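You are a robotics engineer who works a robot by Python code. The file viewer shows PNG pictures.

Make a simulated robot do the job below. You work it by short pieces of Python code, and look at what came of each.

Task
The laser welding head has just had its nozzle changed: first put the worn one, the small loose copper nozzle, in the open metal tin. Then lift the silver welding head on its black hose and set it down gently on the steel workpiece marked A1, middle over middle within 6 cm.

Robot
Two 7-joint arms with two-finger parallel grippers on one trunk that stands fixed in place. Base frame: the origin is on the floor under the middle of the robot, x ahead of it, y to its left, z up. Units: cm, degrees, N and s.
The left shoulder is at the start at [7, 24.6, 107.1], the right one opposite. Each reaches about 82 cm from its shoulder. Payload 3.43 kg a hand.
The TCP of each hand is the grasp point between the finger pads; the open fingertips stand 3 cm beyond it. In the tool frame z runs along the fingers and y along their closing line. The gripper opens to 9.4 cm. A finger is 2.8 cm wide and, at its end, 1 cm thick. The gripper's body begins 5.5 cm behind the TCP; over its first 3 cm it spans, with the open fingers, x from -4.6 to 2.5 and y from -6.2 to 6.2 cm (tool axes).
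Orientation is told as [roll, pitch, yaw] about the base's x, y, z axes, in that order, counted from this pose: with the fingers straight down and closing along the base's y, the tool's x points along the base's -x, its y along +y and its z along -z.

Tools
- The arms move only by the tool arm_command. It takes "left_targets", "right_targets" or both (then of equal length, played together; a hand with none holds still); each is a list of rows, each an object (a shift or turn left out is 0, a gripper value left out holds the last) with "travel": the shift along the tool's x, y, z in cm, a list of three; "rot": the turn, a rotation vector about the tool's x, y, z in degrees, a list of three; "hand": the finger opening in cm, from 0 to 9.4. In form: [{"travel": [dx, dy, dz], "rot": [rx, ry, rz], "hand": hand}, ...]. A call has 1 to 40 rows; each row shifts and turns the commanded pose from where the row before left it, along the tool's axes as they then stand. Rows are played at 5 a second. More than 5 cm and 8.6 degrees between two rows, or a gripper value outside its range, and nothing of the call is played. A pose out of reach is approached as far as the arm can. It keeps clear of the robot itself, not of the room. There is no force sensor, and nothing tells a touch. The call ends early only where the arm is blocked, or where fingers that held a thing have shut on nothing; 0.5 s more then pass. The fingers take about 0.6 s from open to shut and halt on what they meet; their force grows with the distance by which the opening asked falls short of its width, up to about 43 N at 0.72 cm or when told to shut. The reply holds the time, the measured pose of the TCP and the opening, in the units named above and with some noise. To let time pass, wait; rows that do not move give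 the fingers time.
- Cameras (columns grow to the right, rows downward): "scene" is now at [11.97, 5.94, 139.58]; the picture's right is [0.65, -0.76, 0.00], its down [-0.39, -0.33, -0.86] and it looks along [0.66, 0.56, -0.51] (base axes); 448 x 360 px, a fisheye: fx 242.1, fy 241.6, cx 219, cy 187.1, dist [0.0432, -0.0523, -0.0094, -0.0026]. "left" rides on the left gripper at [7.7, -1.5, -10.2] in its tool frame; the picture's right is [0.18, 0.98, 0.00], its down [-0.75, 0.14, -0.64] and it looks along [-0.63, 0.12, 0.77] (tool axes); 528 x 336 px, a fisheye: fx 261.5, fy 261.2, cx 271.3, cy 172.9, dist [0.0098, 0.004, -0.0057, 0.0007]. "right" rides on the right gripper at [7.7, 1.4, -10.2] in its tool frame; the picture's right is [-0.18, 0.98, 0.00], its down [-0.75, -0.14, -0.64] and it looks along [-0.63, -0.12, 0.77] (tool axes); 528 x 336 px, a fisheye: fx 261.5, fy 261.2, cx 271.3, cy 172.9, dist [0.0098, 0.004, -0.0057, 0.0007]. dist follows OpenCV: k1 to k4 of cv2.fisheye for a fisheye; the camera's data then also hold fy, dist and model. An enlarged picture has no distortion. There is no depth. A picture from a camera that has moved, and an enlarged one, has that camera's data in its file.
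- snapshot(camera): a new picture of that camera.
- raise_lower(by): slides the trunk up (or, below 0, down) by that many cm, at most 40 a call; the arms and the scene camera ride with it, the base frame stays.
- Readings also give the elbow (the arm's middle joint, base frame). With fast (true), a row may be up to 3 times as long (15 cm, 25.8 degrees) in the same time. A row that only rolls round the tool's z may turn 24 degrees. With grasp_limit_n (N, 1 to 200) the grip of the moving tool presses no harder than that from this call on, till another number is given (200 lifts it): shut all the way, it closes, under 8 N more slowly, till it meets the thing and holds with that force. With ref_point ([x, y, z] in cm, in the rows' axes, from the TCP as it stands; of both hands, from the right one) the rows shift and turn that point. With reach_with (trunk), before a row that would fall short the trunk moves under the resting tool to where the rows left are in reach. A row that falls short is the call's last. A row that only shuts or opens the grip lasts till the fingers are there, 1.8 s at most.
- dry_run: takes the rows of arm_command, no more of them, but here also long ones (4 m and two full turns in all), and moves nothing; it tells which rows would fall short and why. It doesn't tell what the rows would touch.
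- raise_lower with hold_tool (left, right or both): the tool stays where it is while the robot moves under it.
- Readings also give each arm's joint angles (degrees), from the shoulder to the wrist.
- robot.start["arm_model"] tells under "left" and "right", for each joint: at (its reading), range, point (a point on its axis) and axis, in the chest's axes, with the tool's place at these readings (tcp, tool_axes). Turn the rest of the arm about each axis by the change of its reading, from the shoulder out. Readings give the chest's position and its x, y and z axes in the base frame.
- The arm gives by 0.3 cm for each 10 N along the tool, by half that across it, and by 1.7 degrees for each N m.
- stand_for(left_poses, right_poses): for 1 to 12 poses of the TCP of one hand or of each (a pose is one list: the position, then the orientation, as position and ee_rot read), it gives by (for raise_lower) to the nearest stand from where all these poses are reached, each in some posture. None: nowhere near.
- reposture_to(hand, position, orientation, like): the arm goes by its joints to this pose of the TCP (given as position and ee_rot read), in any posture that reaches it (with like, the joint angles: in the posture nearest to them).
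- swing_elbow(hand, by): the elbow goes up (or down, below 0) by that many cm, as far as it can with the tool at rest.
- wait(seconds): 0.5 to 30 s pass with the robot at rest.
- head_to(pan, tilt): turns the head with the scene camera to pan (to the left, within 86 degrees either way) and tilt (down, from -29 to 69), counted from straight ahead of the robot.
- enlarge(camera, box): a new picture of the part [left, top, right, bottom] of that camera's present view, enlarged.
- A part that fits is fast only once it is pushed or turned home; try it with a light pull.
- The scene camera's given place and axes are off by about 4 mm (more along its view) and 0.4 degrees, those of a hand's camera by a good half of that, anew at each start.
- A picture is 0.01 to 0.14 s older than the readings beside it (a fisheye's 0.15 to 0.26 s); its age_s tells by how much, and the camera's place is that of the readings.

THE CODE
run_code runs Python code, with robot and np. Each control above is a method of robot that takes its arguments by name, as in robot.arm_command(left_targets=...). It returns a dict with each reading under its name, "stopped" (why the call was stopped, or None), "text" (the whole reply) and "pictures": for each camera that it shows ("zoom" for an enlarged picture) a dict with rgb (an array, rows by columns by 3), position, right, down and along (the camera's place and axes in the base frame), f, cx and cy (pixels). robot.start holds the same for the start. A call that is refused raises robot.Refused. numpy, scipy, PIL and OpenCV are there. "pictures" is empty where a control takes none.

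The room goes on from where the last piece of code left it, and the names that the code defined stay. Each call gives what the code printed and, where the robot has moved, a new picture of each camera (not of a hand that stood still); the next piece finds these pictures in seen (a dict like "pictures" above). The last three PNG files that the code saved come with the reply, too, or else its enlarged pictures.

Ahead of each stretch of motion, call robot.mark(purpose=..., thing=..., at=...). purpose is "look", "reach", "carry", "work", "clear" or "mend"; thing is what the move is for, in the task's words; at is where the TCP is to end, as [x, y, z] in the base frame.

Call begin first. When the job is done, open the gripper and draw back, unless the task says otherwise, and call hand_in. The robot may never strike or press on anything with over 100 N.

Request:
begin()

```text
The code runs in /workdir/runs/start0.
time: 0.0
left_position: [37.25, 45.43, 113.13]
left_ee_rot: [0.0, 0.0, -0.1]
left_finger_gap: 9.39
left_joint angles: [169.6, -11.3, -46.3, 101.1, 44.6, -95.9, -19.1]
left_elbow: [14.35, 20.89, 135.1]
right_position: [42.22, 2.7, 121.19]
right_ee_rot: [-0.1, 0.0, 0.0]
right_finger_gap: 9.39
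right_joint angles: [147.7, 3.5, 68.0, 66.3, 103.3, 126.8, -167.8]
right_elbow: [23.5, -23.65, 131.16]
trunk travel left (down, up): [-65.1, 18.9]
chest position: [0.11, 0.03, 107.16]
chest axes: [[1.0, -0.0002, -0.0001], [0.0002, 1.0, -0.0001], [0.0001, 0.0001, 1.0]]
head pan, tilt: [40.5, 30.4]
at 0 s; pictures: scene, right, left
```

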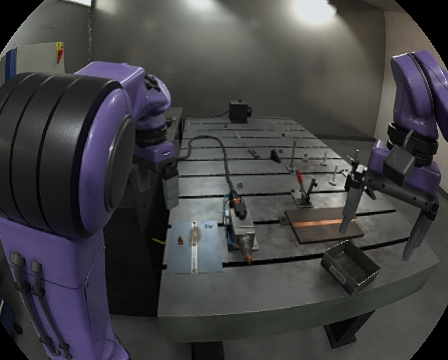

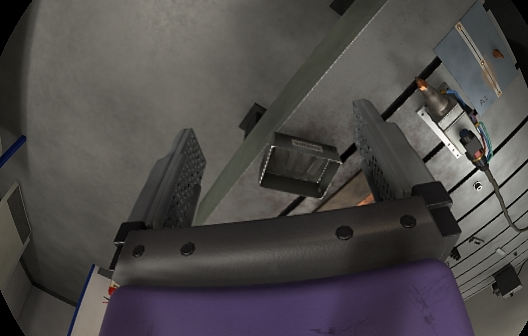

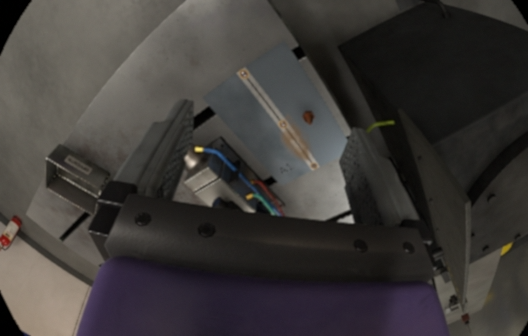

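```python
from PIL import Image
print(robot.start.keys())
for k,v in robot.start['pictures'].items():
    print(k,{a:b for a,b in v.items() if a!='rgb'})
print(robot.start['arm_model'])
z1=robot.enlarge(camera='scene',box=[155,180,275,290])
z2=robot.enlarge(camera='scene',box=[270,180,400,310])
z3=robot.enlarge(camera='scene',box=[150,90,350,240])
print({a:b for a,b in z1['pictures']['zoom'].items() if a!='rgb'}, z1['pictures']['zoom']['rgb'].shape)
```

```text
dict_keys(['stopped', 'text', 'time', 'left_position', 'left_ee_rot', 'left_finger_gap', 'left_joint angles', 'left_elbow', 'right_position', 'right_ee_rot', 'right_finger_gap', 'right_joint angles', 'right_elbow', 'trunk travel left (down, up)', 'chest position', 'chest axes', 'head pan, tilt', 'pictures', 'arm_model'])
scene {'position': array([ 11.97,   5.94, 139.58]), 'right': array([ 0.6488, -0.761 ,  0.    ]), 'down': array([-0.3853, -0.3285, -0.8623]), 'along': array([ 0.6562,  0.5594, -0.5064]), 'f': 242.1, 'cx': 219.0, 'cy': 187.1, 'fy': 241.6, 'dist': array([ 0.0432, -0.0523, -0.0094, -0.0026]), 'model': 'fisheye', 'age_s': 0.236}
right {'position': array([ 34.66,   4.02, 131.36]), 'right': array([0.1843, 0.9829, 0.0011]), 'down': array([ 0.7543, -0.1422,  0.641 ]), 'along': array([ 0.6301, -0.1173, -0.7675]), 'f': 261.5, 'cx': 271.3, 'cy': 172.9, 'fy': 261.2, 'dist': array([ 0.0098,  0.004 , -0.0057,  0.0007]), 'model': 'fisheye', 'age_s': 0.203}
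left {'position': array([ 29.35,  44.08, 123.35]), 'right': array([-1.827e-01,  9.832e-01,  2.000e-04]), 'down': array([0.7537, 0.1399, 0.6422]), 'along': array([ 0.6313,  0.1174, -0.7666]), 'f': 261.5, 'cx': 271.3, 'cy': 172.9, 'fy': 261.2, 'dist': array([ 0.0098,  0.004 , -0.0057,  0.0007]), 'model': 'fisheye', 'age_s': 0.179}
{'left': {'at': [169.6, -11.31, -46.28, 101.13, 44.56, -95.92, -19.12], 'range': [[-66.0, 170.0], [-23.0, 147.0], [-147.0, 147.0], [2.0, 144.0], [-164.0, 164.0], [-164.0, 164.0], [-172.0, 172.0]], 'point': [[6.99, 17.69, 0.01], [6.99, 24.62, 0.01], [8.52, 22.91, 8.39], [14.2, 21.04, 27.98], [22.16, 28.72, 28.96], [37.13, 45.4, 25.06], [37.13, 45.4, 19.55]], 'axis': [[0.0, -1.0, -0.0001], [-0.9836, 0.0, 0.1804], [-0.1769, 0.1962, -0.9645], [-0.6864, 0.6777, 0.2638], [-0.658, -0.7332, 0.1716], [0.2826, -0.8187, 0.4998], [-0.001, -0.0008, 1.0]], 'slides': [False, False, False, False, False, False, False], 'tcp': [37.15, 45.41, 6.05], 'tool_axes': [[-1.0, 0.0007, -0.001], [0.0007, 1.0, 0.0008], [0.001, 0.0008, -1.0]]}, 'right': {'at': [147.68, 3.48, 68.03, 66.31, 103.34, 126.82, -167.79], 'range': [[-66.0, 170.0], [-23.0, 147.0], [-147.0, 147.0], [2.0, 144.0], [-164.0, 164.0], [-164.0, 164.0], [-172.0, 172.0]], 'point': [[6.99, -17.72, 0.01], [6.99, -24.64, 0.0], [11.62, -25.17, 7.33], [23.46, -23.66, 23.98], [30.19, -16.11, 28.59], [42.28, 2.61, 33.13], [42.28, 2.61, 27.63]], 'axis': [[0.0, -1.0, -0.0001], [0.8452, 0.0001, -0.5345], [0.5335, -0.0608, 0.8436], [-0.7717, 0.3734, 0.5149], [0.5315, 0.8232, 0.1996], [-0.1827, 0.8467, -0.4997], [-0.0001, 0.0005, -1.0]], 'slides': [False, False, False, False, False, False, False], 'tcp': [42.27, 2.62, 14.13], 'tool_axes': [[-1.0, 0.0004, 0.0001], [0.0004, 1.0, 0.0005], [-0.0001, 0.0005, -1.0]]}}
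{'position': array([ 11.97,   5.94, 139.58]), 'right': array([ 0.6488, -0.761 ,  0.    ]), 'down': array([-0.3853, -0.3285, -0.8623]), 'along': array([ 0.6562,  0.5594, -0.5064]), 'f': 836.5, 'cx': 239.4, 'cy': 43.3, 'age_s': 0.236} (448, 448, 3)
at 0 s; pictures: 002_zoom.png, 003_zoom.png, 004_zoom.png
```

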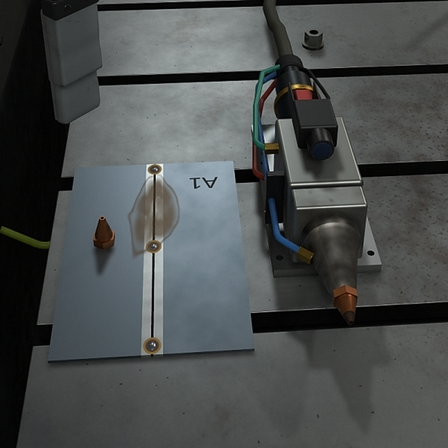

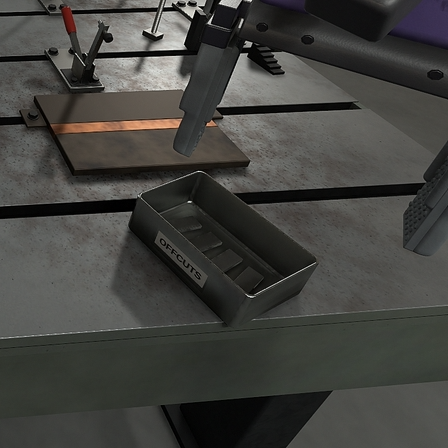

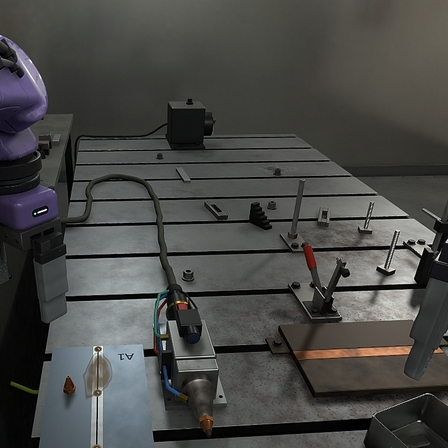

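```python
import cv2
from scipy.spatial.transform import Rotation as Rot
def ray(p,u,v):
    if p.get('model')=='fisheye':
        K=np.array([[p['f'],0,p['cx']],[0,p['fy'],p['cy']],[0,0,1]])
        x,y=cv2.fisheye.undistortPoints(np.array([[[u,v]]],float),K,np.array(p['dist']))[0,0]
    else:
        x=(u-p['cx'])/p['f'];y=(v-p['cy'])/p['f']
    d=x*p['right']+y*p['down']+p['along']
    return np.array(p['position']),d/np.linalg.norm(d)
def onz(p,u,v,z):
    o,d=ray(p,u,v);return o+d*(z-o[2])/d[2]
def tri(*obs):
    A=np.zeros((3,3));b=np.zeros(3);R=[]
    for p,u,v in obs:
        o,d=ray(p,u,v);M=np.eye(3)-np.outer(d,d);A+=M;b+=M@o;R.append((o,M))
    X=np.linalg.solve(A,b)
    return X.round(2),[round(float(np.linalg.norm(M@(X-o))),2) for o,M in R]
def proj(p,X):
    d=np.array(X,float)-p['position'];c=np.array([d@p['right'],d@p['down'],d@p['along']])
    if p.get('model')=='fisheye':
        r=np.hypot(c[0],c[1]);th=np.arctan2(r,c[2]);k=p['dist']
        td=th*(1+k[0]*th**2+k[1]*th**4+k[2]*th**6+k[3]*th**8)
        return np.array([p['cx']+p['f']*td*c[0]/r,p['cy']+p['fy']*td*c[1]/r])
    return np.array([p['cx']+p['f']*c[0]/c[2],p['cy']+p['f']*c[1]/c[2]])
def Z(cam,box): return robot.enlarge(camera=cam,box=box)['pictures']['zoom']
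def save(p,name,s=2):
    im=Image.fromarray(p['rgb']);im.resize((im.width*s,im.height*s),Image.BICUBIC).save(name)
S1=z1['pictures']['zoom'];S2=z2['pictures']['zoom'];S3=z3['pictures']['zoom']
L1=Z('left',[180,30,370,220]);R1=Z('right',[390,0,528,190]);R2=Z('right',[245,110,355,220])
for n,p in [('L1',L1),('R1',R1),('R2',R2)]:
    save(p,n+'.png');print(p['rgb'].shape,{a:b for a,b in p.items() if a!='rgb'})
```

```text
(528, 528, 3) {'position': array([ 29.35,  44.08, 123.35]), 'right': array([-1.827e-01,  9.832e-01,  2.000e-04]), 'down': array([0.7537, 0.1399, 0.6422]), 'along': array([ 0.6313,  0.1174, -0.7666]), 'f': 622.6, 'cx': 252.5, 'cy': 403.8, 'age_s': 0.179}
(528, 528, 3) {'position': array([ 34.66,   4.02, 131.36]), 'right': array([0.1843, 0.9829, 0.0011]), 'down': array([ 0.7543, -0.1422,  0.641 ]), 'along': array([ 0.6301, -0.1173, -0.7675]), 'f': 235.4, 'cx': 22.9, 'cy': 504.7, 'age_s': 0.203}
(528, 528, 3) {'position': array([ 34.66,   4.02, 131.36]), 'right': array([0.1843, 0.9829, 0.0011]), 'down': array([ 0.7543, -0.1422,  0.641 ]), 'along': array([ 0.6301, -0.1173, -0.7675]), 'f': 1192.7, 'cx': 123.6, 'cy': 303.1, 'age_s': 0.203}
at 0 s; pictures: L1.png, R1.png, R2.png
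```

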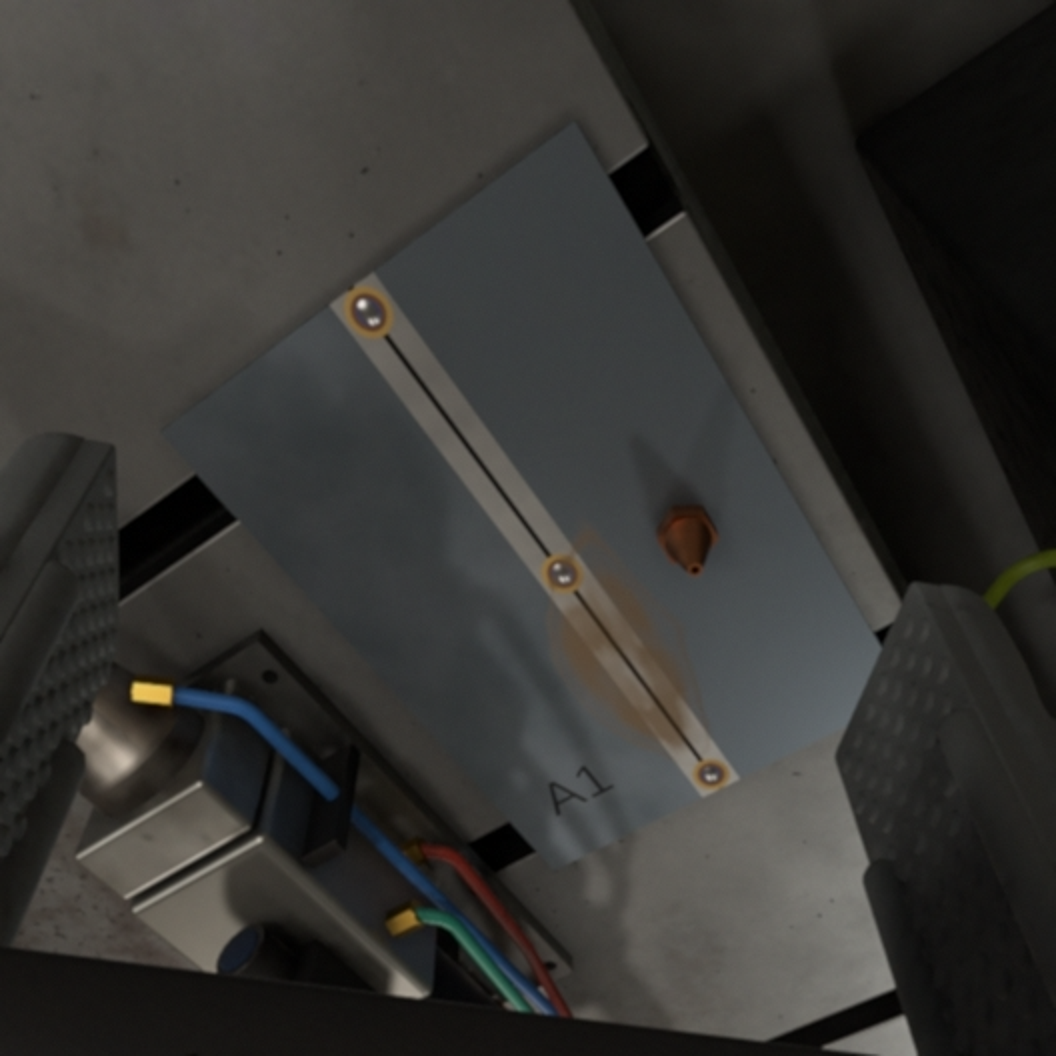

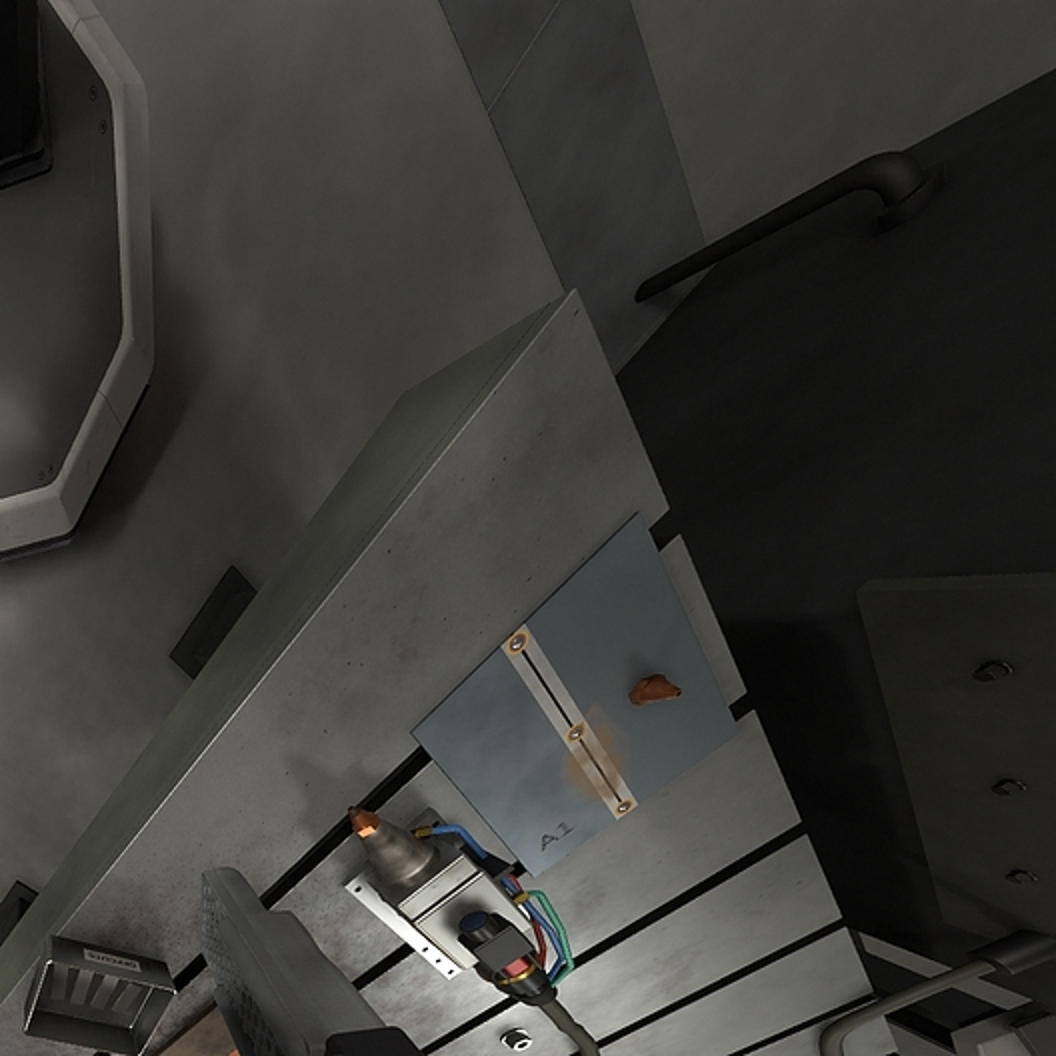

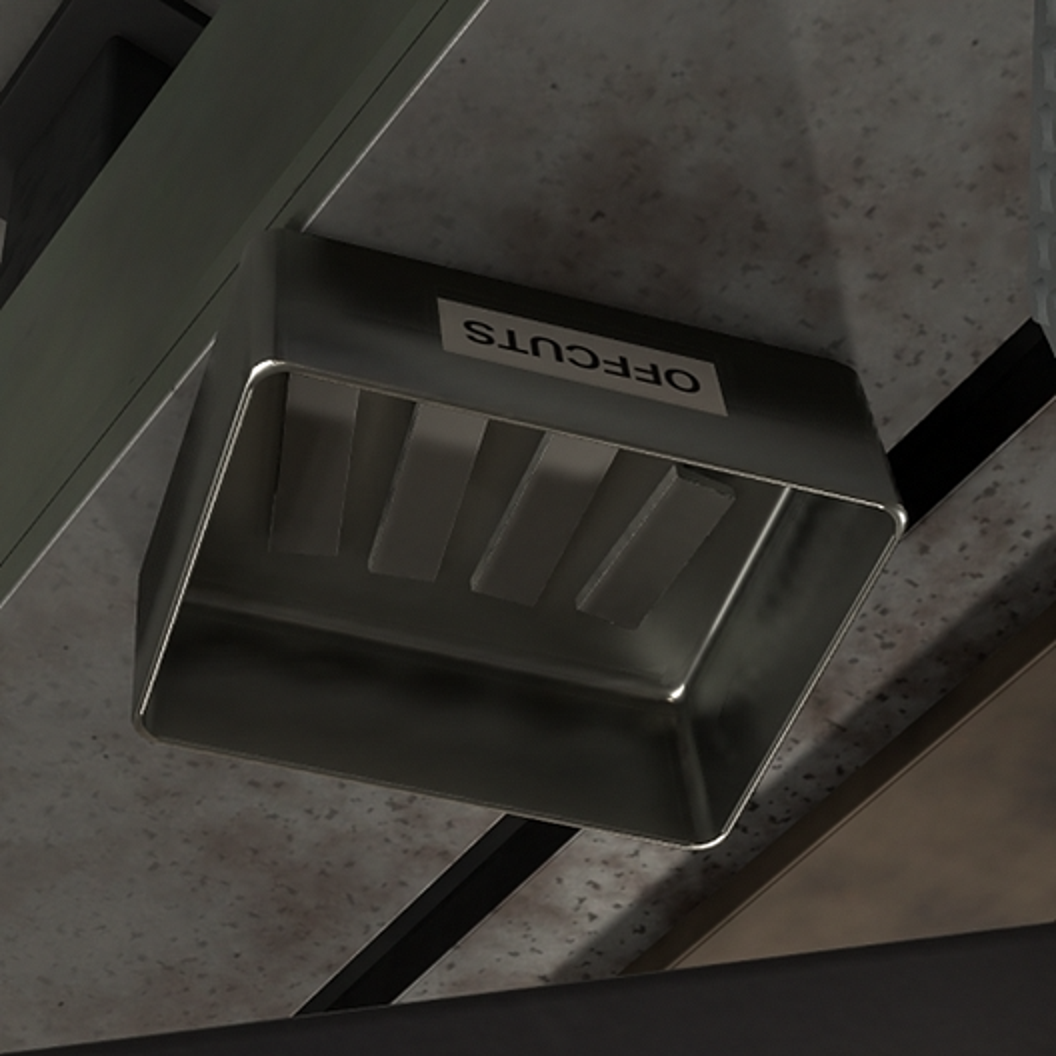

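```python
print('tack near',tri((S1,153,346),(L1,368/2,312/2),(R1,517/2,642/2)))
print('tack mid',tri((S1,154,246),(L1,562/2,573/2),(R1,576/2,733/2)))
print('tack far',tri((S1,154.5,169.5),(L1,711/2,773/2),(R1,623/2,807/2)))
print('corner nl',tri((S1,48,361),(L1,574/2,123/2),(R1,638/2,513/2)))
print('corner nr',tri((S1,255,349),(L1,163/2,431/2),(R1,411/2,733/2)))
print('corner fr',tri((S1,233,160.5),(L1,552/2,869/2),(R1,534/2,877/2)))
print('corner fl',tri((S1,75,168),(R1,735/2,723/2)))
print('noz tip',tri((S1,102.5,217.5),(L1,695/2,569/2),(R1,679/2,692/2)))
print('head tip',tri((S1,350,324),(R1,352/2,808/2)))
print('tin',tri((S2,250,296),(R2,258/2,364/2)),tri((S2,138,195),(R2,905/2,512/2)),tri((S2,200,171),(R2,716/2,848/2)),tri((S2,318,262),(R2,138/2,730/2)))
S4=Z('scene',[205,185,285,270]);S5=Z('scene',[165,222,205,258]);R3=Z('right',[405,65,515,185])
save(S4,'S4.png');save(S5,'S5.png');save(R3,'R3.png')
```

```text
tack near (array([43.5 , 42.22, 82.1 ]), [0.15, 0.03, 0.15])
tack mid (array([51.69, 50.41, 82.2 ]), [0.19, 0.04, 0.16])
tack far (array([59.89, 58.65, 82.09]), [0.23, 0.04, 0.19])
corner nl (array([36.92, 47.65, 82.06]), [0.24, 0.08, 0.18])
corner nr (array([48.96, 35.68, 81.88]), [0.11, 0.03, 0.1])
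corner fr (array([66.36, 53.12, 82.26]), [0.21, 0.03, 0.18])
corner fl (array([53.52, 64.02, 82.88]), [0.62, 0.62])
noz tip (array([48.99, 54.39, 85.26]), [0.23, 0.01, 0.23])
head tip (array([53.32, 29.47, 85.88]), [0.01, 0.01])
tin (array([63.91, -1.1 , 87.43]), [0.08, 0.08]) (array([70.72, 12.9 , 87.51]), [0.07, 0.07]) (array([81.98,  7.95, 86.63]), [0.01, 0.01]) (array([75.43, -6.44, 86.05]), [0.01, 0.01])
at 0 s; pictures: S4.png, S5.png, R3.png
```

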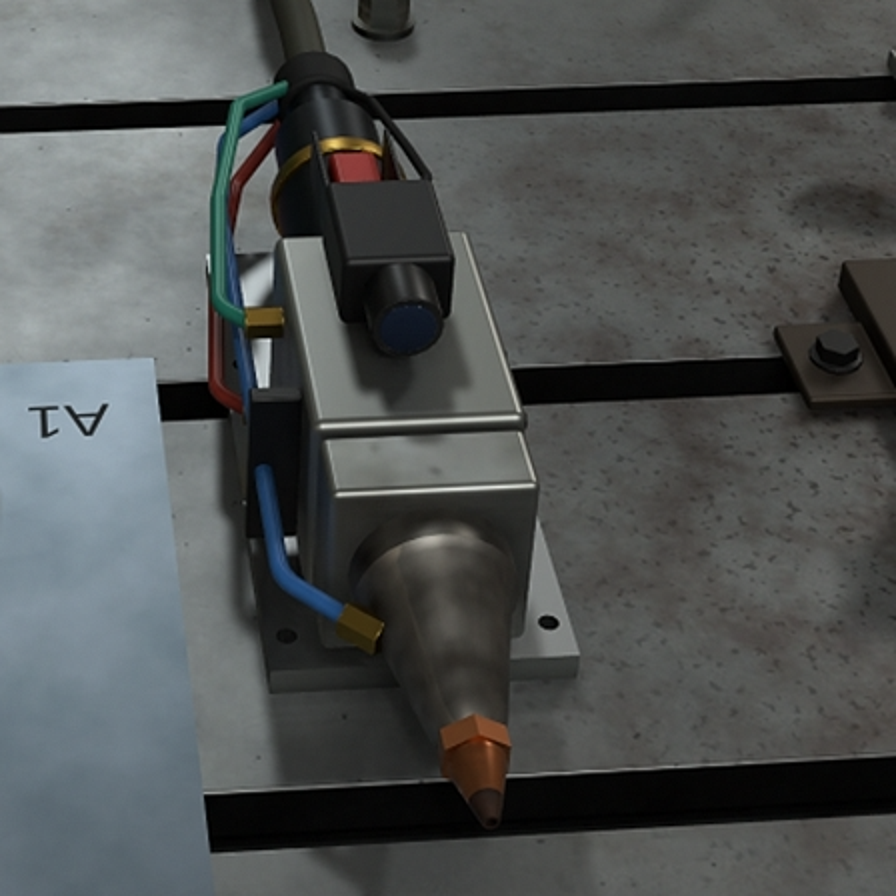

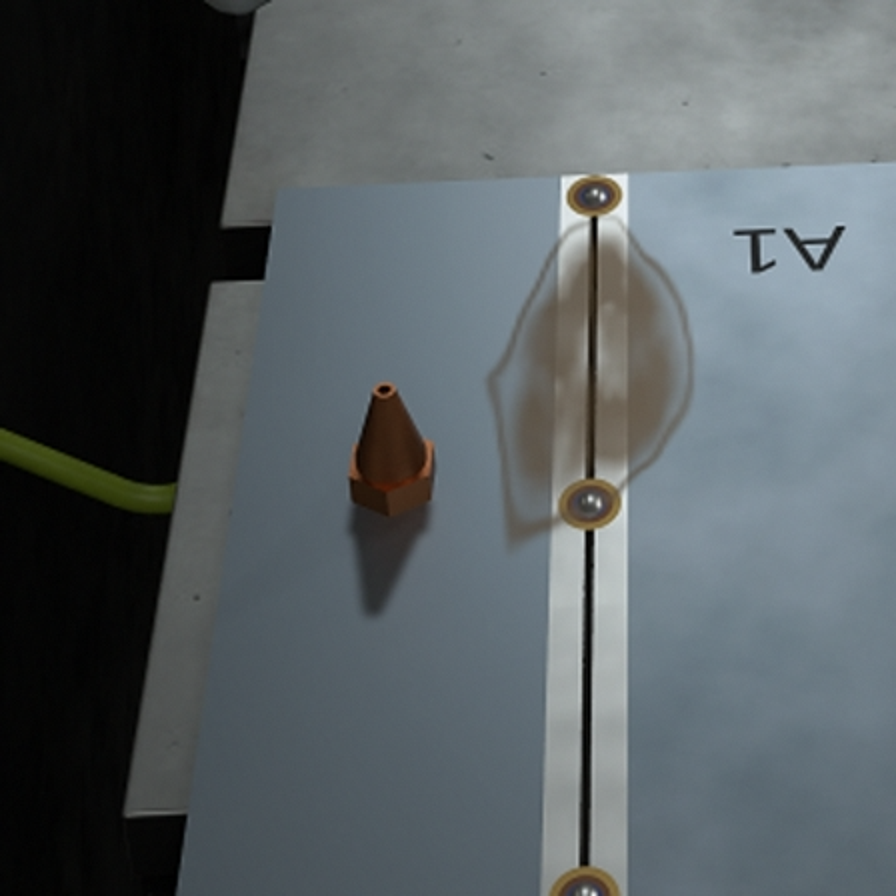

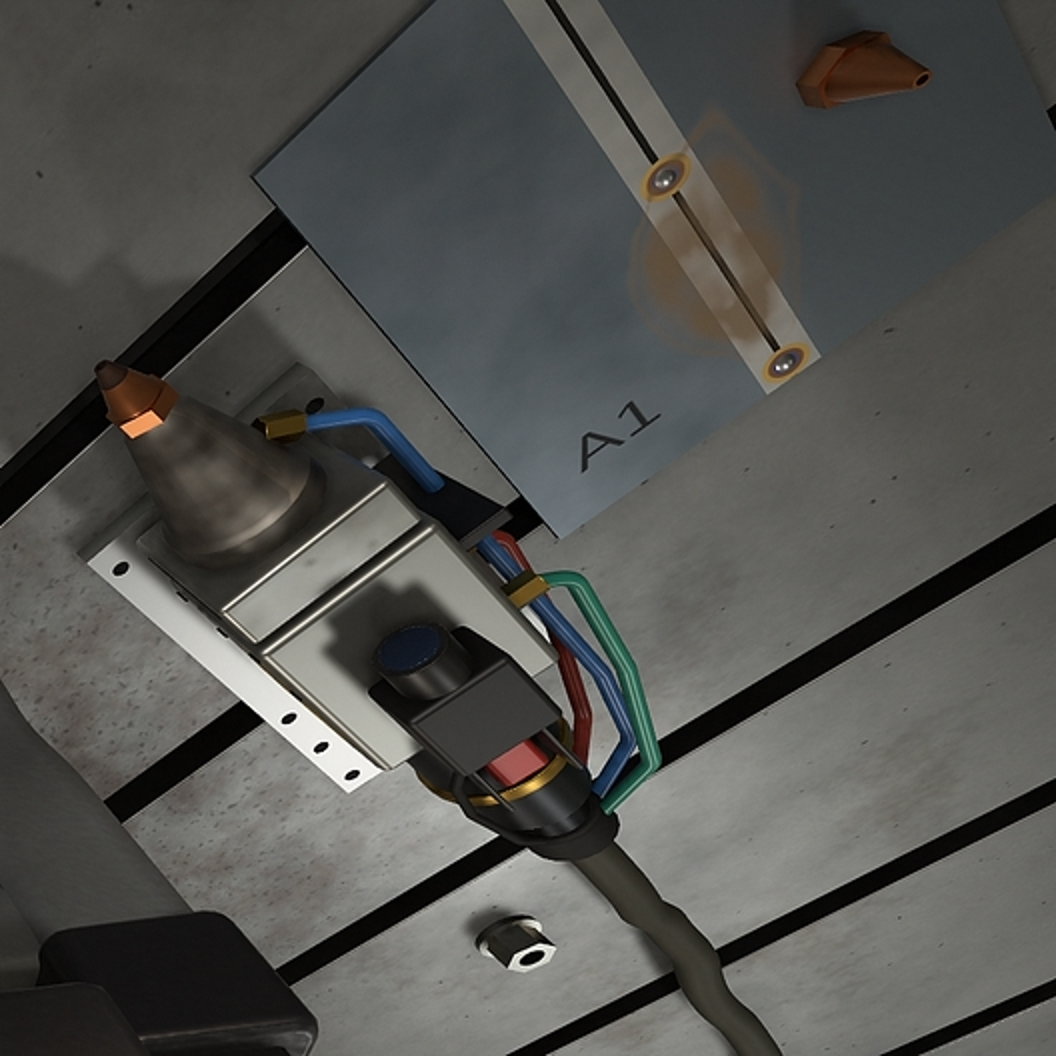

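```python
pts={
'tip':[(S4,492,822),(R3,104,364)],
'front top L':[(S4,333,490),(R3,386,482),(L1,200,783)],
'front top R':[(S4,536,484),(R3,223,612),(L1,78,856)],
'body top fL':[(S4,319,425),(R3,433,526),(L1,260,838)],
'body top fR':[(S4,524,418),(R3,263,657),(L1,134,910)],
'body top bL':[(S4,279,238),(R3,558,661),(L1,425,995)],
'body top bR':[(S4,467,233),(R3,388,771)],
'lens':[(S4,406,327),(R3,409,649),(L1,241,950)],
'cam top fL':[(S4,346,260),(R3,511,655)],
'cam top fR':[(S4,452,256),(R3,414,720)],
'cam top bL':[(S4,327,183),(R3,562,712)],
'cam top bR':[(S4,431,181),(R3,466,773)],
'base fR':[(S4,579,656),(R3,89,563)],
'base fL':[(S4,270,671),(R3,306,368),(L1,262,640)],
'hole fR':[(S4,548,622),(R3,121,569)],
'hole fL':[(S4,286,636),(R3,315,405),(L1,270,677)],
'green fit':[(S4,265,316),(R3,528,592),(L1,402,922)],
'blue fit':[(S4,361,625),(R3,283,428),(L1,152,692)],
'drawer top':[(S4,252,391),(R3,511,516)],
'hose start':[(S4,305,55),(R3,596,855)],
'red':[(S4,355,155),(R3,523,773)],
}
P={}
for k,o in pts.items():
    P[k],e=tri(*[(p,u/2,v/2) for p,u,v in o]);print(k,P[k],e)
print('nozzle',tri((S5,385/2,389/2),(L1,695/2,569/2),(R3,922/2,78/2)))
print('base bR',onz(R3,351/2,793/2,83))
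for u,v in [(353,501),(390,516),(431,500)]: print(onz(S5,u/2,v/2,82.1))
```

```text
tip [53.14 29.24 86.27] [0.07, 0.07]
front top L [58.11 38.62 89.51] [0.22, 0.19, 0.05]
front top R [62.65 34.25 89.32] [0.12, 0.06, 0.09]
body top fL [60.21 40.83 89.6 ] [0.17, 0.14, 0.04]
body top fR [65.01 36.28 89.42] [0.07, 0.03, 0.08]
body top bL [67.2  47.88 89.83] [0.19, 0.16, 0.04]
body top bR [71.94 43.23 89.69] [0.1, 0.1]
lens [64.56 40.61 91.09] [0.16, 0.14, 0.03]
cam top fL [64.54 43.16 92.56] [0.17, 0.17]
cam top fR [66.87 40.56 92.69] [0.14, 0.14]
cam top bL [67.85 46.46 92.4 ] [0.21, 0.21]
cam top bR [70.03 43.63 92.66] [0.15, 0.15]
base fR [63.57 32.59 82.47] [0.05, 0.05]
base fL [56.48 39.61 82.4 ] [0.25, 0.25, 0.01]
hole fR [64.2  34.14 82.43] [0.1, 0.1]
hole fL [57.87 40.07 82.75] [0.14, 0.14, 0.03]
green fit [64.53 46.49 88.61] [0.16, 0.13, 0.03]
blue fit [56.7  36.34 86.52] [0.14, 0.12, 0.04]
drawer top [60.61 43.91 89.15] [0.12, 0.12]
hose start [82.49 58.56 86.2 ] [0.09, 0.09]
red [73.23 49.13 89.7 ] [0.19, 0.19]
nozzle (array([49.04, 54.43, 85.2 ]), [0.25, 0.03, 0.22])
base bR [78.9405807  48.03925459 83.        ]
[48.17767896 55.15893829 82.1       ]
[48.41881247 54.10237793 82.1       ]
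[49.41780928 53.75622617 82.1       ]
at 0 s; pictures: none, as the robot has not moved
```

```python
from scipy.spatial.transform import Slerp
from scipy.interpolate import PchipInterpolator
R0=np.diag([-1.,1,-1])
def RM(e): return Rot.from_euler('xyz',e,degrees=True).as_matrix()@R0
def mkrows(start,wps,step=3.5,astep=6.5,ease=True,n=None):
    # start, wps: [x,y,z,roll,pitch,yaw,hand]; smooth path through them
    W=np.array([start]+list(wps),float)
    d=[max(np.linalg.norm(W[i+1,:3]-W[i,:3])/step,np.degrees(Rot.from_matrix(RM(W[i,3:6]).T@RM(W[i+1,3:6])).magnitude())/astep,1e-3) for i in range(len(W)-1)]
    s=np.r_[0,np.cumsum(d)];f=PchipInterpolator(s,W)
    N=n or int(np.ceil(s[-1]))+(2 if ease else 0)
    w=np.ones(N)
    if ease and N>=4: w[0]=.4;w[1]=.8;w[-1]=.3;w[-2]=.7
    ts=np.cumsum(w)/w.sum()*s[-1]
    rows=[];prev=W[0]
    for t in ts:
        q=f(min(t,s[-1]));Rp=RM(prev[3:6])
        r={'travel':(Rp.T@(q[:3]-prev[:3])).tolist(),'rot':Rot.from_matrix(Rp.T@RM(q[3:6])).as_rotvec(degrees=True).tolist()}
        if abs(q[6]-prev[6])>1e-6: r['hand']=float(np.clip(q[6],0,9.4))
        rows.append(r);prev=q
    return rows
def longrows(start,wps):
    rows=[];prev=np.array(start,float)
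    for q in wps:
        q=np.array(q,float);Rp=RM(prev[3:6])
        rows.append({'travel':(Rp.T@(q[:3]-prev[:3])).tolist(),'rot':Rot.from_matrix(Rp.T@RM(q[3:6])).as_rotvec(degrees=True).tolist()});prev=q
    return rows
cur=[37.2,45.42,113.17,0,0,-0.05,9.4]
for u,v,p in [(250,296,S2),(138,195,S2),(200,171,S2),(318,262,S2),(129,182,R2),(452,256,R2),(358,424,R2),(69,365,R2)]: print(onz(p,u,v,87.0).round(1))
print('tin bottom',onz(R2,275/2,230/2,81.7),onz(R2,850/2,365/2,81.7),onz(R2,678/2,693/2,82))
for pitch in (-15,-20,-25,-30):
    r=robot.dry_run(left_targets=longrows(cur,[[49,54.4,93,0,0,-18],[49,54.4,85.3,0,0,-18],[50,52,100,0,0,-18],[68,10,99,0,pitch,-22],[72,5.5,86,0,pitch,-22]]))
    print(pitch,r['text'])
for pitch in (0,-5,-10,-15):
    r=robot.dry_run(left_targets=longrows(cur,[[49,54.4,93,0,0,-18],[65,41,100,0,pitch,45],[66,42,90,0,pitch,45]]))
    print(pitch,r['text'])
```

```text
[64.3 -1.1 87. ]
[71.3 13.  87. ]
[81.5  7.9 87. ]
[74.3 -6.2 87. ]
[64.2 -1.2 87. ]
[71.1 12.9 87. ]
[81.6  7.9 87. ]
[74.6 -6.2 87. ]
tin bottom [64.00663252 -0.74937286 81.7       ] [70.49492094 12.70183605 81.7       ] [80.49404616  7.67142971 82.        ]
-15 every row is in reach
-20 every row is in reach
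-25 every row is in reach
-30 every row is in reach
0 every row is in reach
-5 every row is in reach
-10 every row is in reach
-15 every row is in reach
at 0 s; pictures: scene
```

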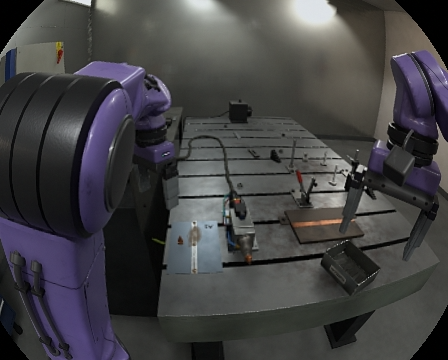

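```python
def go(wps,limit=None,**k):
    global cur
    rows=mkrows(cur,wps,**k)
    kw={} if limit is None else {'grasp_limit_n':limit}
    r=robot.arm_command(left_targets=rows,**kw)
    cur=list(wps[-1]);print(len(rows),'rows',r['text']);return r
robot.mark(purpose='reach',thing='worn copper nozzle',at=[49,54.4,85.4])
r=go([[47.5,53.3,98,0,0,-16,5.2],[49,54.4,90.5,0,0,-18,4.6]])
```

```text
10 rows time: 2.8
left_position: [49.06, 54.44, 90.46]
left_ee_rot: [0.0, 0.1, -17.9]
left_finger_gap: 4.48
left_joint angles: [134.7, 13.1, -38.0, 80.6, 40.0, -67.5, -47.6]
left_elbow: [28.52, 33.06, 124.78]
right_position: [42.23, 2.72, 121.18]
right_ee_rot: [-0.1, 0.0, 0.0]
right_finger_gap: 9.39
right_joint angles: [147.6, 3.5, 68.0, 66.4, 103.4, 126.7, -167.7]
right_elbow: [23.5, -23.65, 131.16]
left joints allow a turn about the tool's z of: [180.0, -230.0]
trunk travel left (down, up): [-65.1, 18.9]
chest position: [0.11, 0.04, 107.18]
chest axes: [[1.0, 0.0, -0.0001], [0.0, 1.0, -0.0002], [0.0001, 0.0002, 1.0]]
head pan, tilt: [40.5, 30.4]
at 3 s; pictures: scene, left
```

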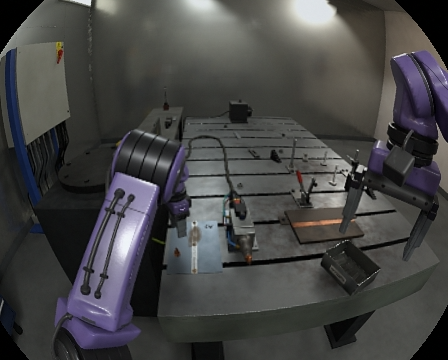

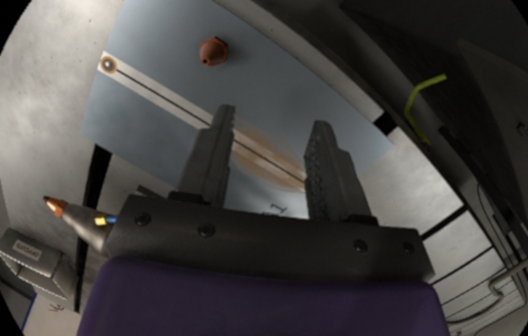

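```python
L2=Z('left',[85,0,345,200]);L3=Z('left',[178,18,248,88]);S6=Z('scene',[155,200,235,280])
save(L2,'L2.png');save(L3,'L3.png');save(S6,'S6.png')
print(proj(L2,[43.5,42.22,82.1])*2,proj(L2,[49.04,54.43,85.2])*2,proj(S6,[43.5,42.22,82.1])*2)
```

```text
[223.93762913 454.31061721] [804.62190866 683.22946111] [460.46884176 775.36642963]
at 3 s; pictures: L2.png, L3.png, S6.png
```

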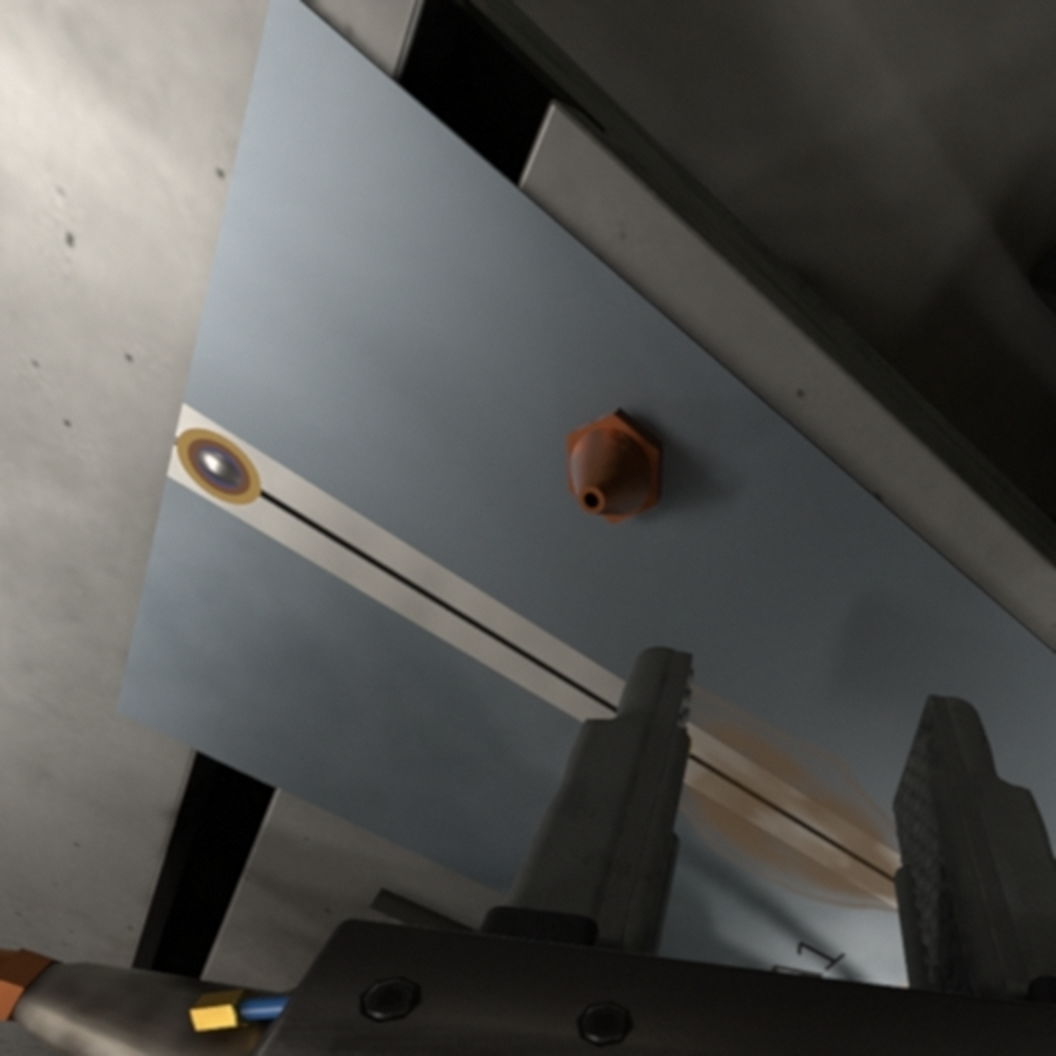

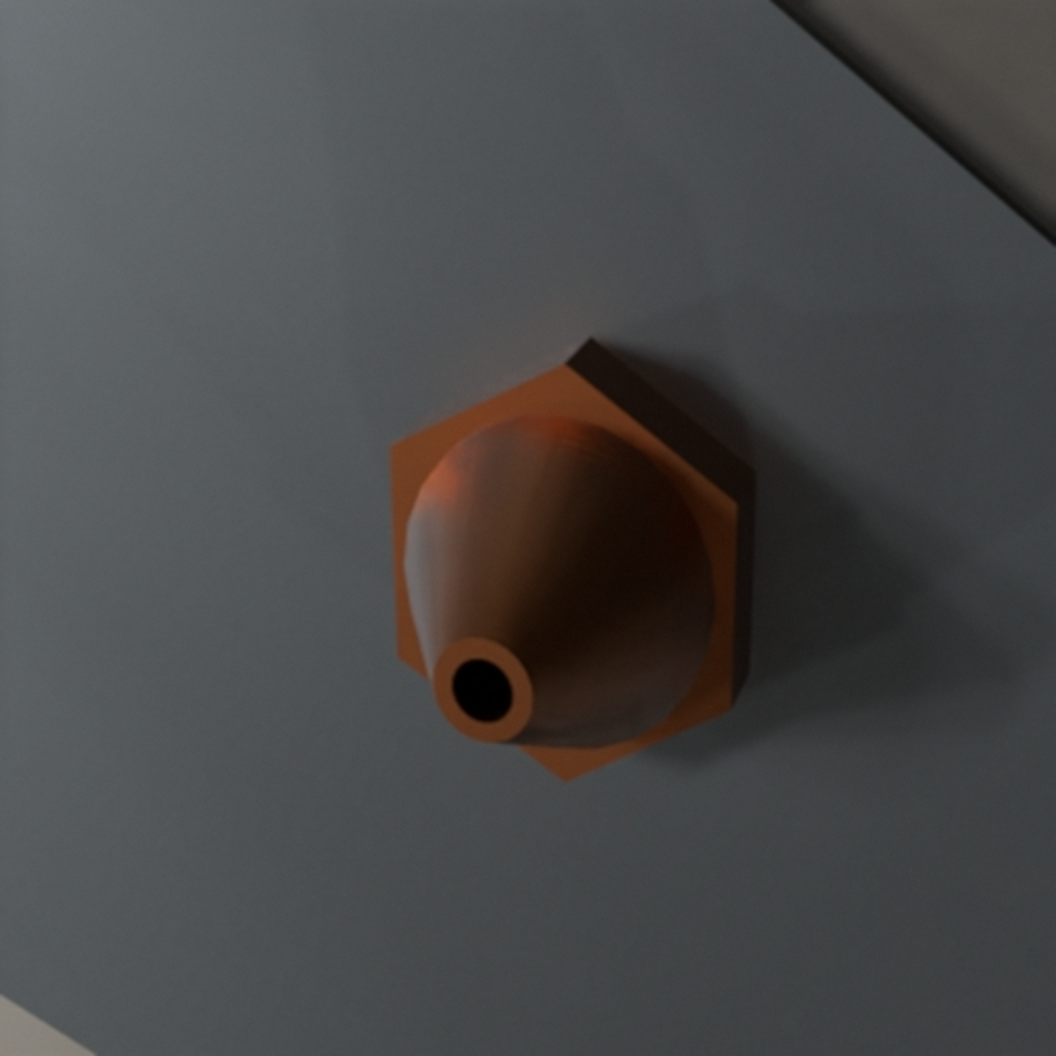

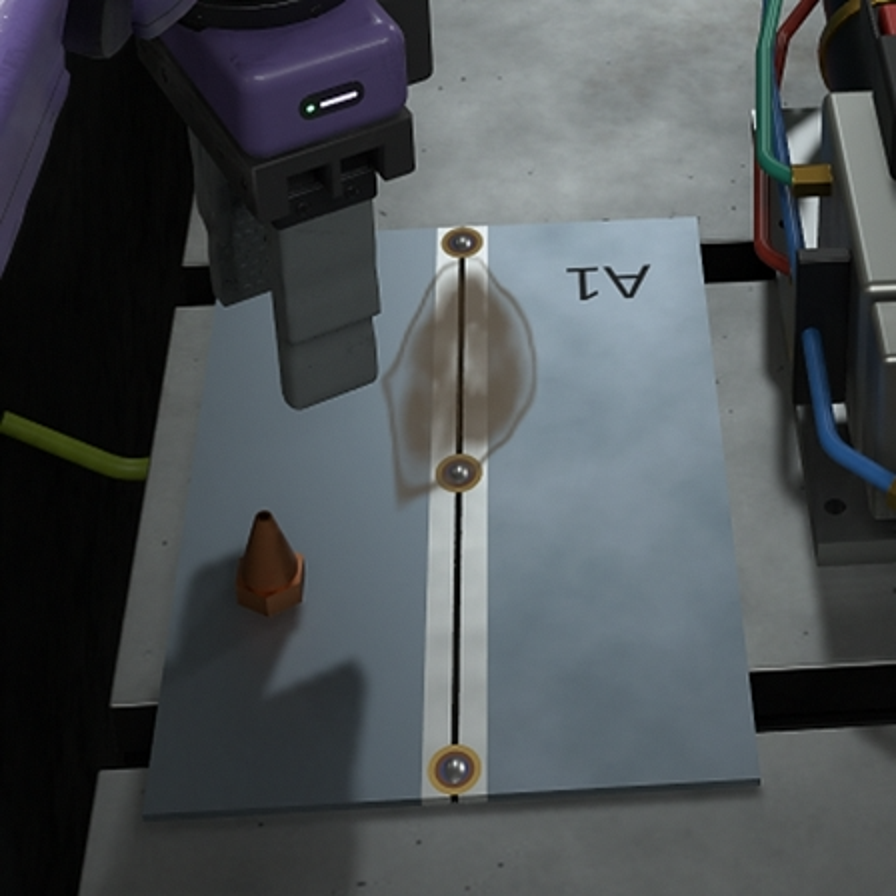

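```python
print('tip',tri((L3,482/2,690/2),(S6,264/2,515/2)))
print('tack near',tri((L2,217/2,465/2),(S6,455/2,768/2)),tri((L2,217/2,465/2),(L1,368/2,312/2)),tri((L2,217/2,465/2),(R1,517/2,642/2)))
print('corner nr',tri((L2,118/2,712/2),(S6,760/2,779/2),(L1,163/2,431/2),(R1,411/2,733/2)))
H=np.array([onz(L3,u/2,v/2,82.9) for u,v in [(566,363),(737,505),(731,710),(567,782),(398,657),(390,445)]])
print(H.round(2),H.mean(0))
for i in range(6):
    e=H[(i+1)%6]-H[i];print(np.linalg.norm(e).round(2),(np.degrees(np.arctan2(e[1],e[0]))+90)%180)
R4=Z('right',[470,25,528,83]);save(R4,'R4.png',1)
```

```text
tip (array([44.48, 51.05, 85.72]), [0.12, 0.12])
tack near (array([43.51, 42.27, 82.48]), [0.12, 0.12]) (array([43.54, 42.19, 82.37]), [0.1, 0.1]) (array([43.55, 42.  , 82.16]), [0.12, 0.12])
corner nr (array([48.92, 35.62, 82.1 ]), [0.19, 0.14, 0.12, 0.17])
[[43.7  51.14 82.9 ]
 [44.49 51.89 82.9 ]
 [45.54 51.59 82.9 ]
 [45.8  50.54 82.9 ]
 [45.02 49.77 82.9 ]
 [43.96 50.07 82.9 ]] [44.75243177 50.8331263  82.9       ]
1.09 133.29166711813798
1.08 74.17109881476678
1.09 14.249939580881701
1.1 134.24882734854177
1.1 74.02856117436215
1.1 13.779526806089677
at 3 s; pictures: R4.png
```

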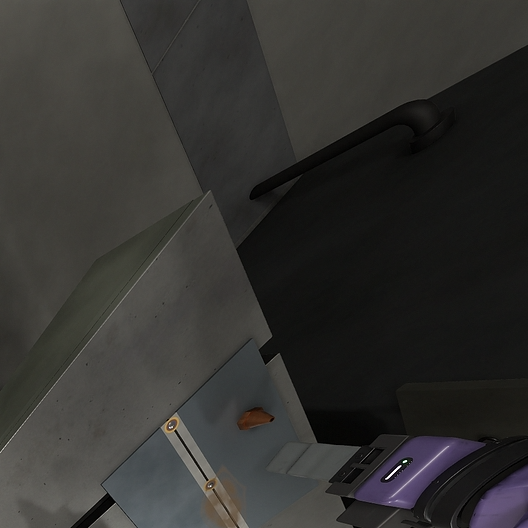

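```python
from scipy.optimize import least_squares
def adj(p,x):
    Rm=np.c_[p['right'],p['down'],p['along']];q=dict(p)
    q['position']=p['position']+Rm@x[:3];Rn=Rm@Rot.from_rotvec(x[3:],degrees=True).as_matrix()
    q['right'],q['down'],q['along']=Rn.T;return q
OB={'tn':[(0,S6,455,768),(1,L1,368,312),(2,R1,517,642),(1,L2,218,466)],
'tm':[(0,S6,458.5,472),(1,L1,562,573),(2,R3,666,177)],
'tf':[(0,S6,462,242),(1,L1,711,773),(2,R3,786,362)],
'nr':[(0,S6,760,779),(1,L1,163,431),(2,R3,253,177),(1,L2,118,712)],
'nl':[(0,S6,143,816),(1,L1,574,125),(2,R1,638,513)],
'slot':[(0,S6,111,706),(1,L1,685,212),(2,R1,680,535),(1,L2,556,103)],
'tip':[(0,S6,264,515),(1,L3,482,690),(2,R4,544,838)],
'tip0':[(0,S5,385,389),(1,L1,695,569),(2,R3,922,78)],
'bf':[(0,S4,361,625),(2,R3,283,428),(1,L1,152,692),(1,L2,216,1011)]}
def BA(OB):
    ks=list(OB);X0=np.concatenate([tri(*[(p,u/2,v/2) for c,p,u,v in OB[k]])[0] for k in ks])
    sig=np.array([.3,.3,.5,.3,.3,.3]+[.17,.17,.25,.17,.17,.17]*2)
    def res(x):
        r=list(x[:18]/sig)
        for i,k in enumerate(ks):
            for c,p,u,v in OB[k]:
                o,d=ray(adj(p,x[6*c:6*c+6]),u/2,v/2);e=x[18+3*i:21+3*i]-o;r+=list((e-d*(e@d))/.07)
        return r
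    x=least_squares(res,np.r_[np.zeros(18),X0]).x
    print(x[:18].reshape(3,6).round(2))
    for i,k in enumerate(ks): print(k,x[18+3*i:21+3*i].round(2))
    return x[:18].reshape(3,6)
CE=BA(OB)
print(np.mean([onz(adj(L3,CE[1]),u/2,v/2,83.1) for u,v in [(566,363),(737,505),(731,710),(567,782),(398,657),(390,445)]],0))
```

```text
[[ 0.14  0.09  0.3  -0.15  0.05 -0.24]
 [-0.1  -0.07 -0.3  -0.1  -0.3  -0.06]
 [-0.01 -0.04 -0.03  0.03 -0.01  0.08]]
tn [43.39 41.85 82.43]
tm [51.54 50.01 82.42]
tf [59.69 58.16 82.38]
nr [48.76 35.28 82.33]
nl [36.89 47.27 82.27]
slot [38.75 51.15 82.08]
tip [44.45 50.71 85.45]
tip0 [48.96 54.04 85.35]
bf [56.46 35.96 86.82]
[44.50453388 50.66733272 83.1       ]
at 3 s; pictures: none, as the robot has not moved
```

```python
robot.mark(purpose='reach',thing='worn copper nozzle',at=[44.55,50.72,85.55])
r=go([[44.9,51.0,89.3,0,0,-16,4.6],[44.55,50.72,85.55,0,0,-16,4.6]],step=2)
L4=Z('left',[195,60,345,210]);S7=Z('scene',[157,228,201,272]);save(L4,'L4.png');save(S7,'S7.png')
```

```text
7 rows time: 4.7
left_position: [44.5, 50.68, 85.53]
left_ee_rot: [0.1, 0.0, -16.3]
left_finger_gap: 4.48
left_joint angles: [137.2, 9.3, -36.8, 97.6, 39.9, -52.5, -55.1]
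left_elbow: [27.92, 31.24, 126.13]
right_position: [42.23, 2.72, 121.19]
right_ee_rot: [-0.1, 0.0, 0.0]
right_finger_gap: 9.39
right_joint angles: [147.7, 3.4, 68.0, 66.2, 103.3, 126.9, -167.9]
right_elbow: [23.57, -23.62, 131.16]
left joints allow a turn about the tool's z of: [190.0, -240.0]
trunk travel left (down, up): [-65.1, 18.9]
chest position: [0.11, 0.04, 107.13]
chest axes: [[1.0, 0.0, -0.0001], [0.0, 1.0, -0.0001], [0.0001, 0.0001, 1.0]]
head pan, tilt: [40.5, 30.4]
at 5 s; pictures: scene, left, L4.png, S7.png
```

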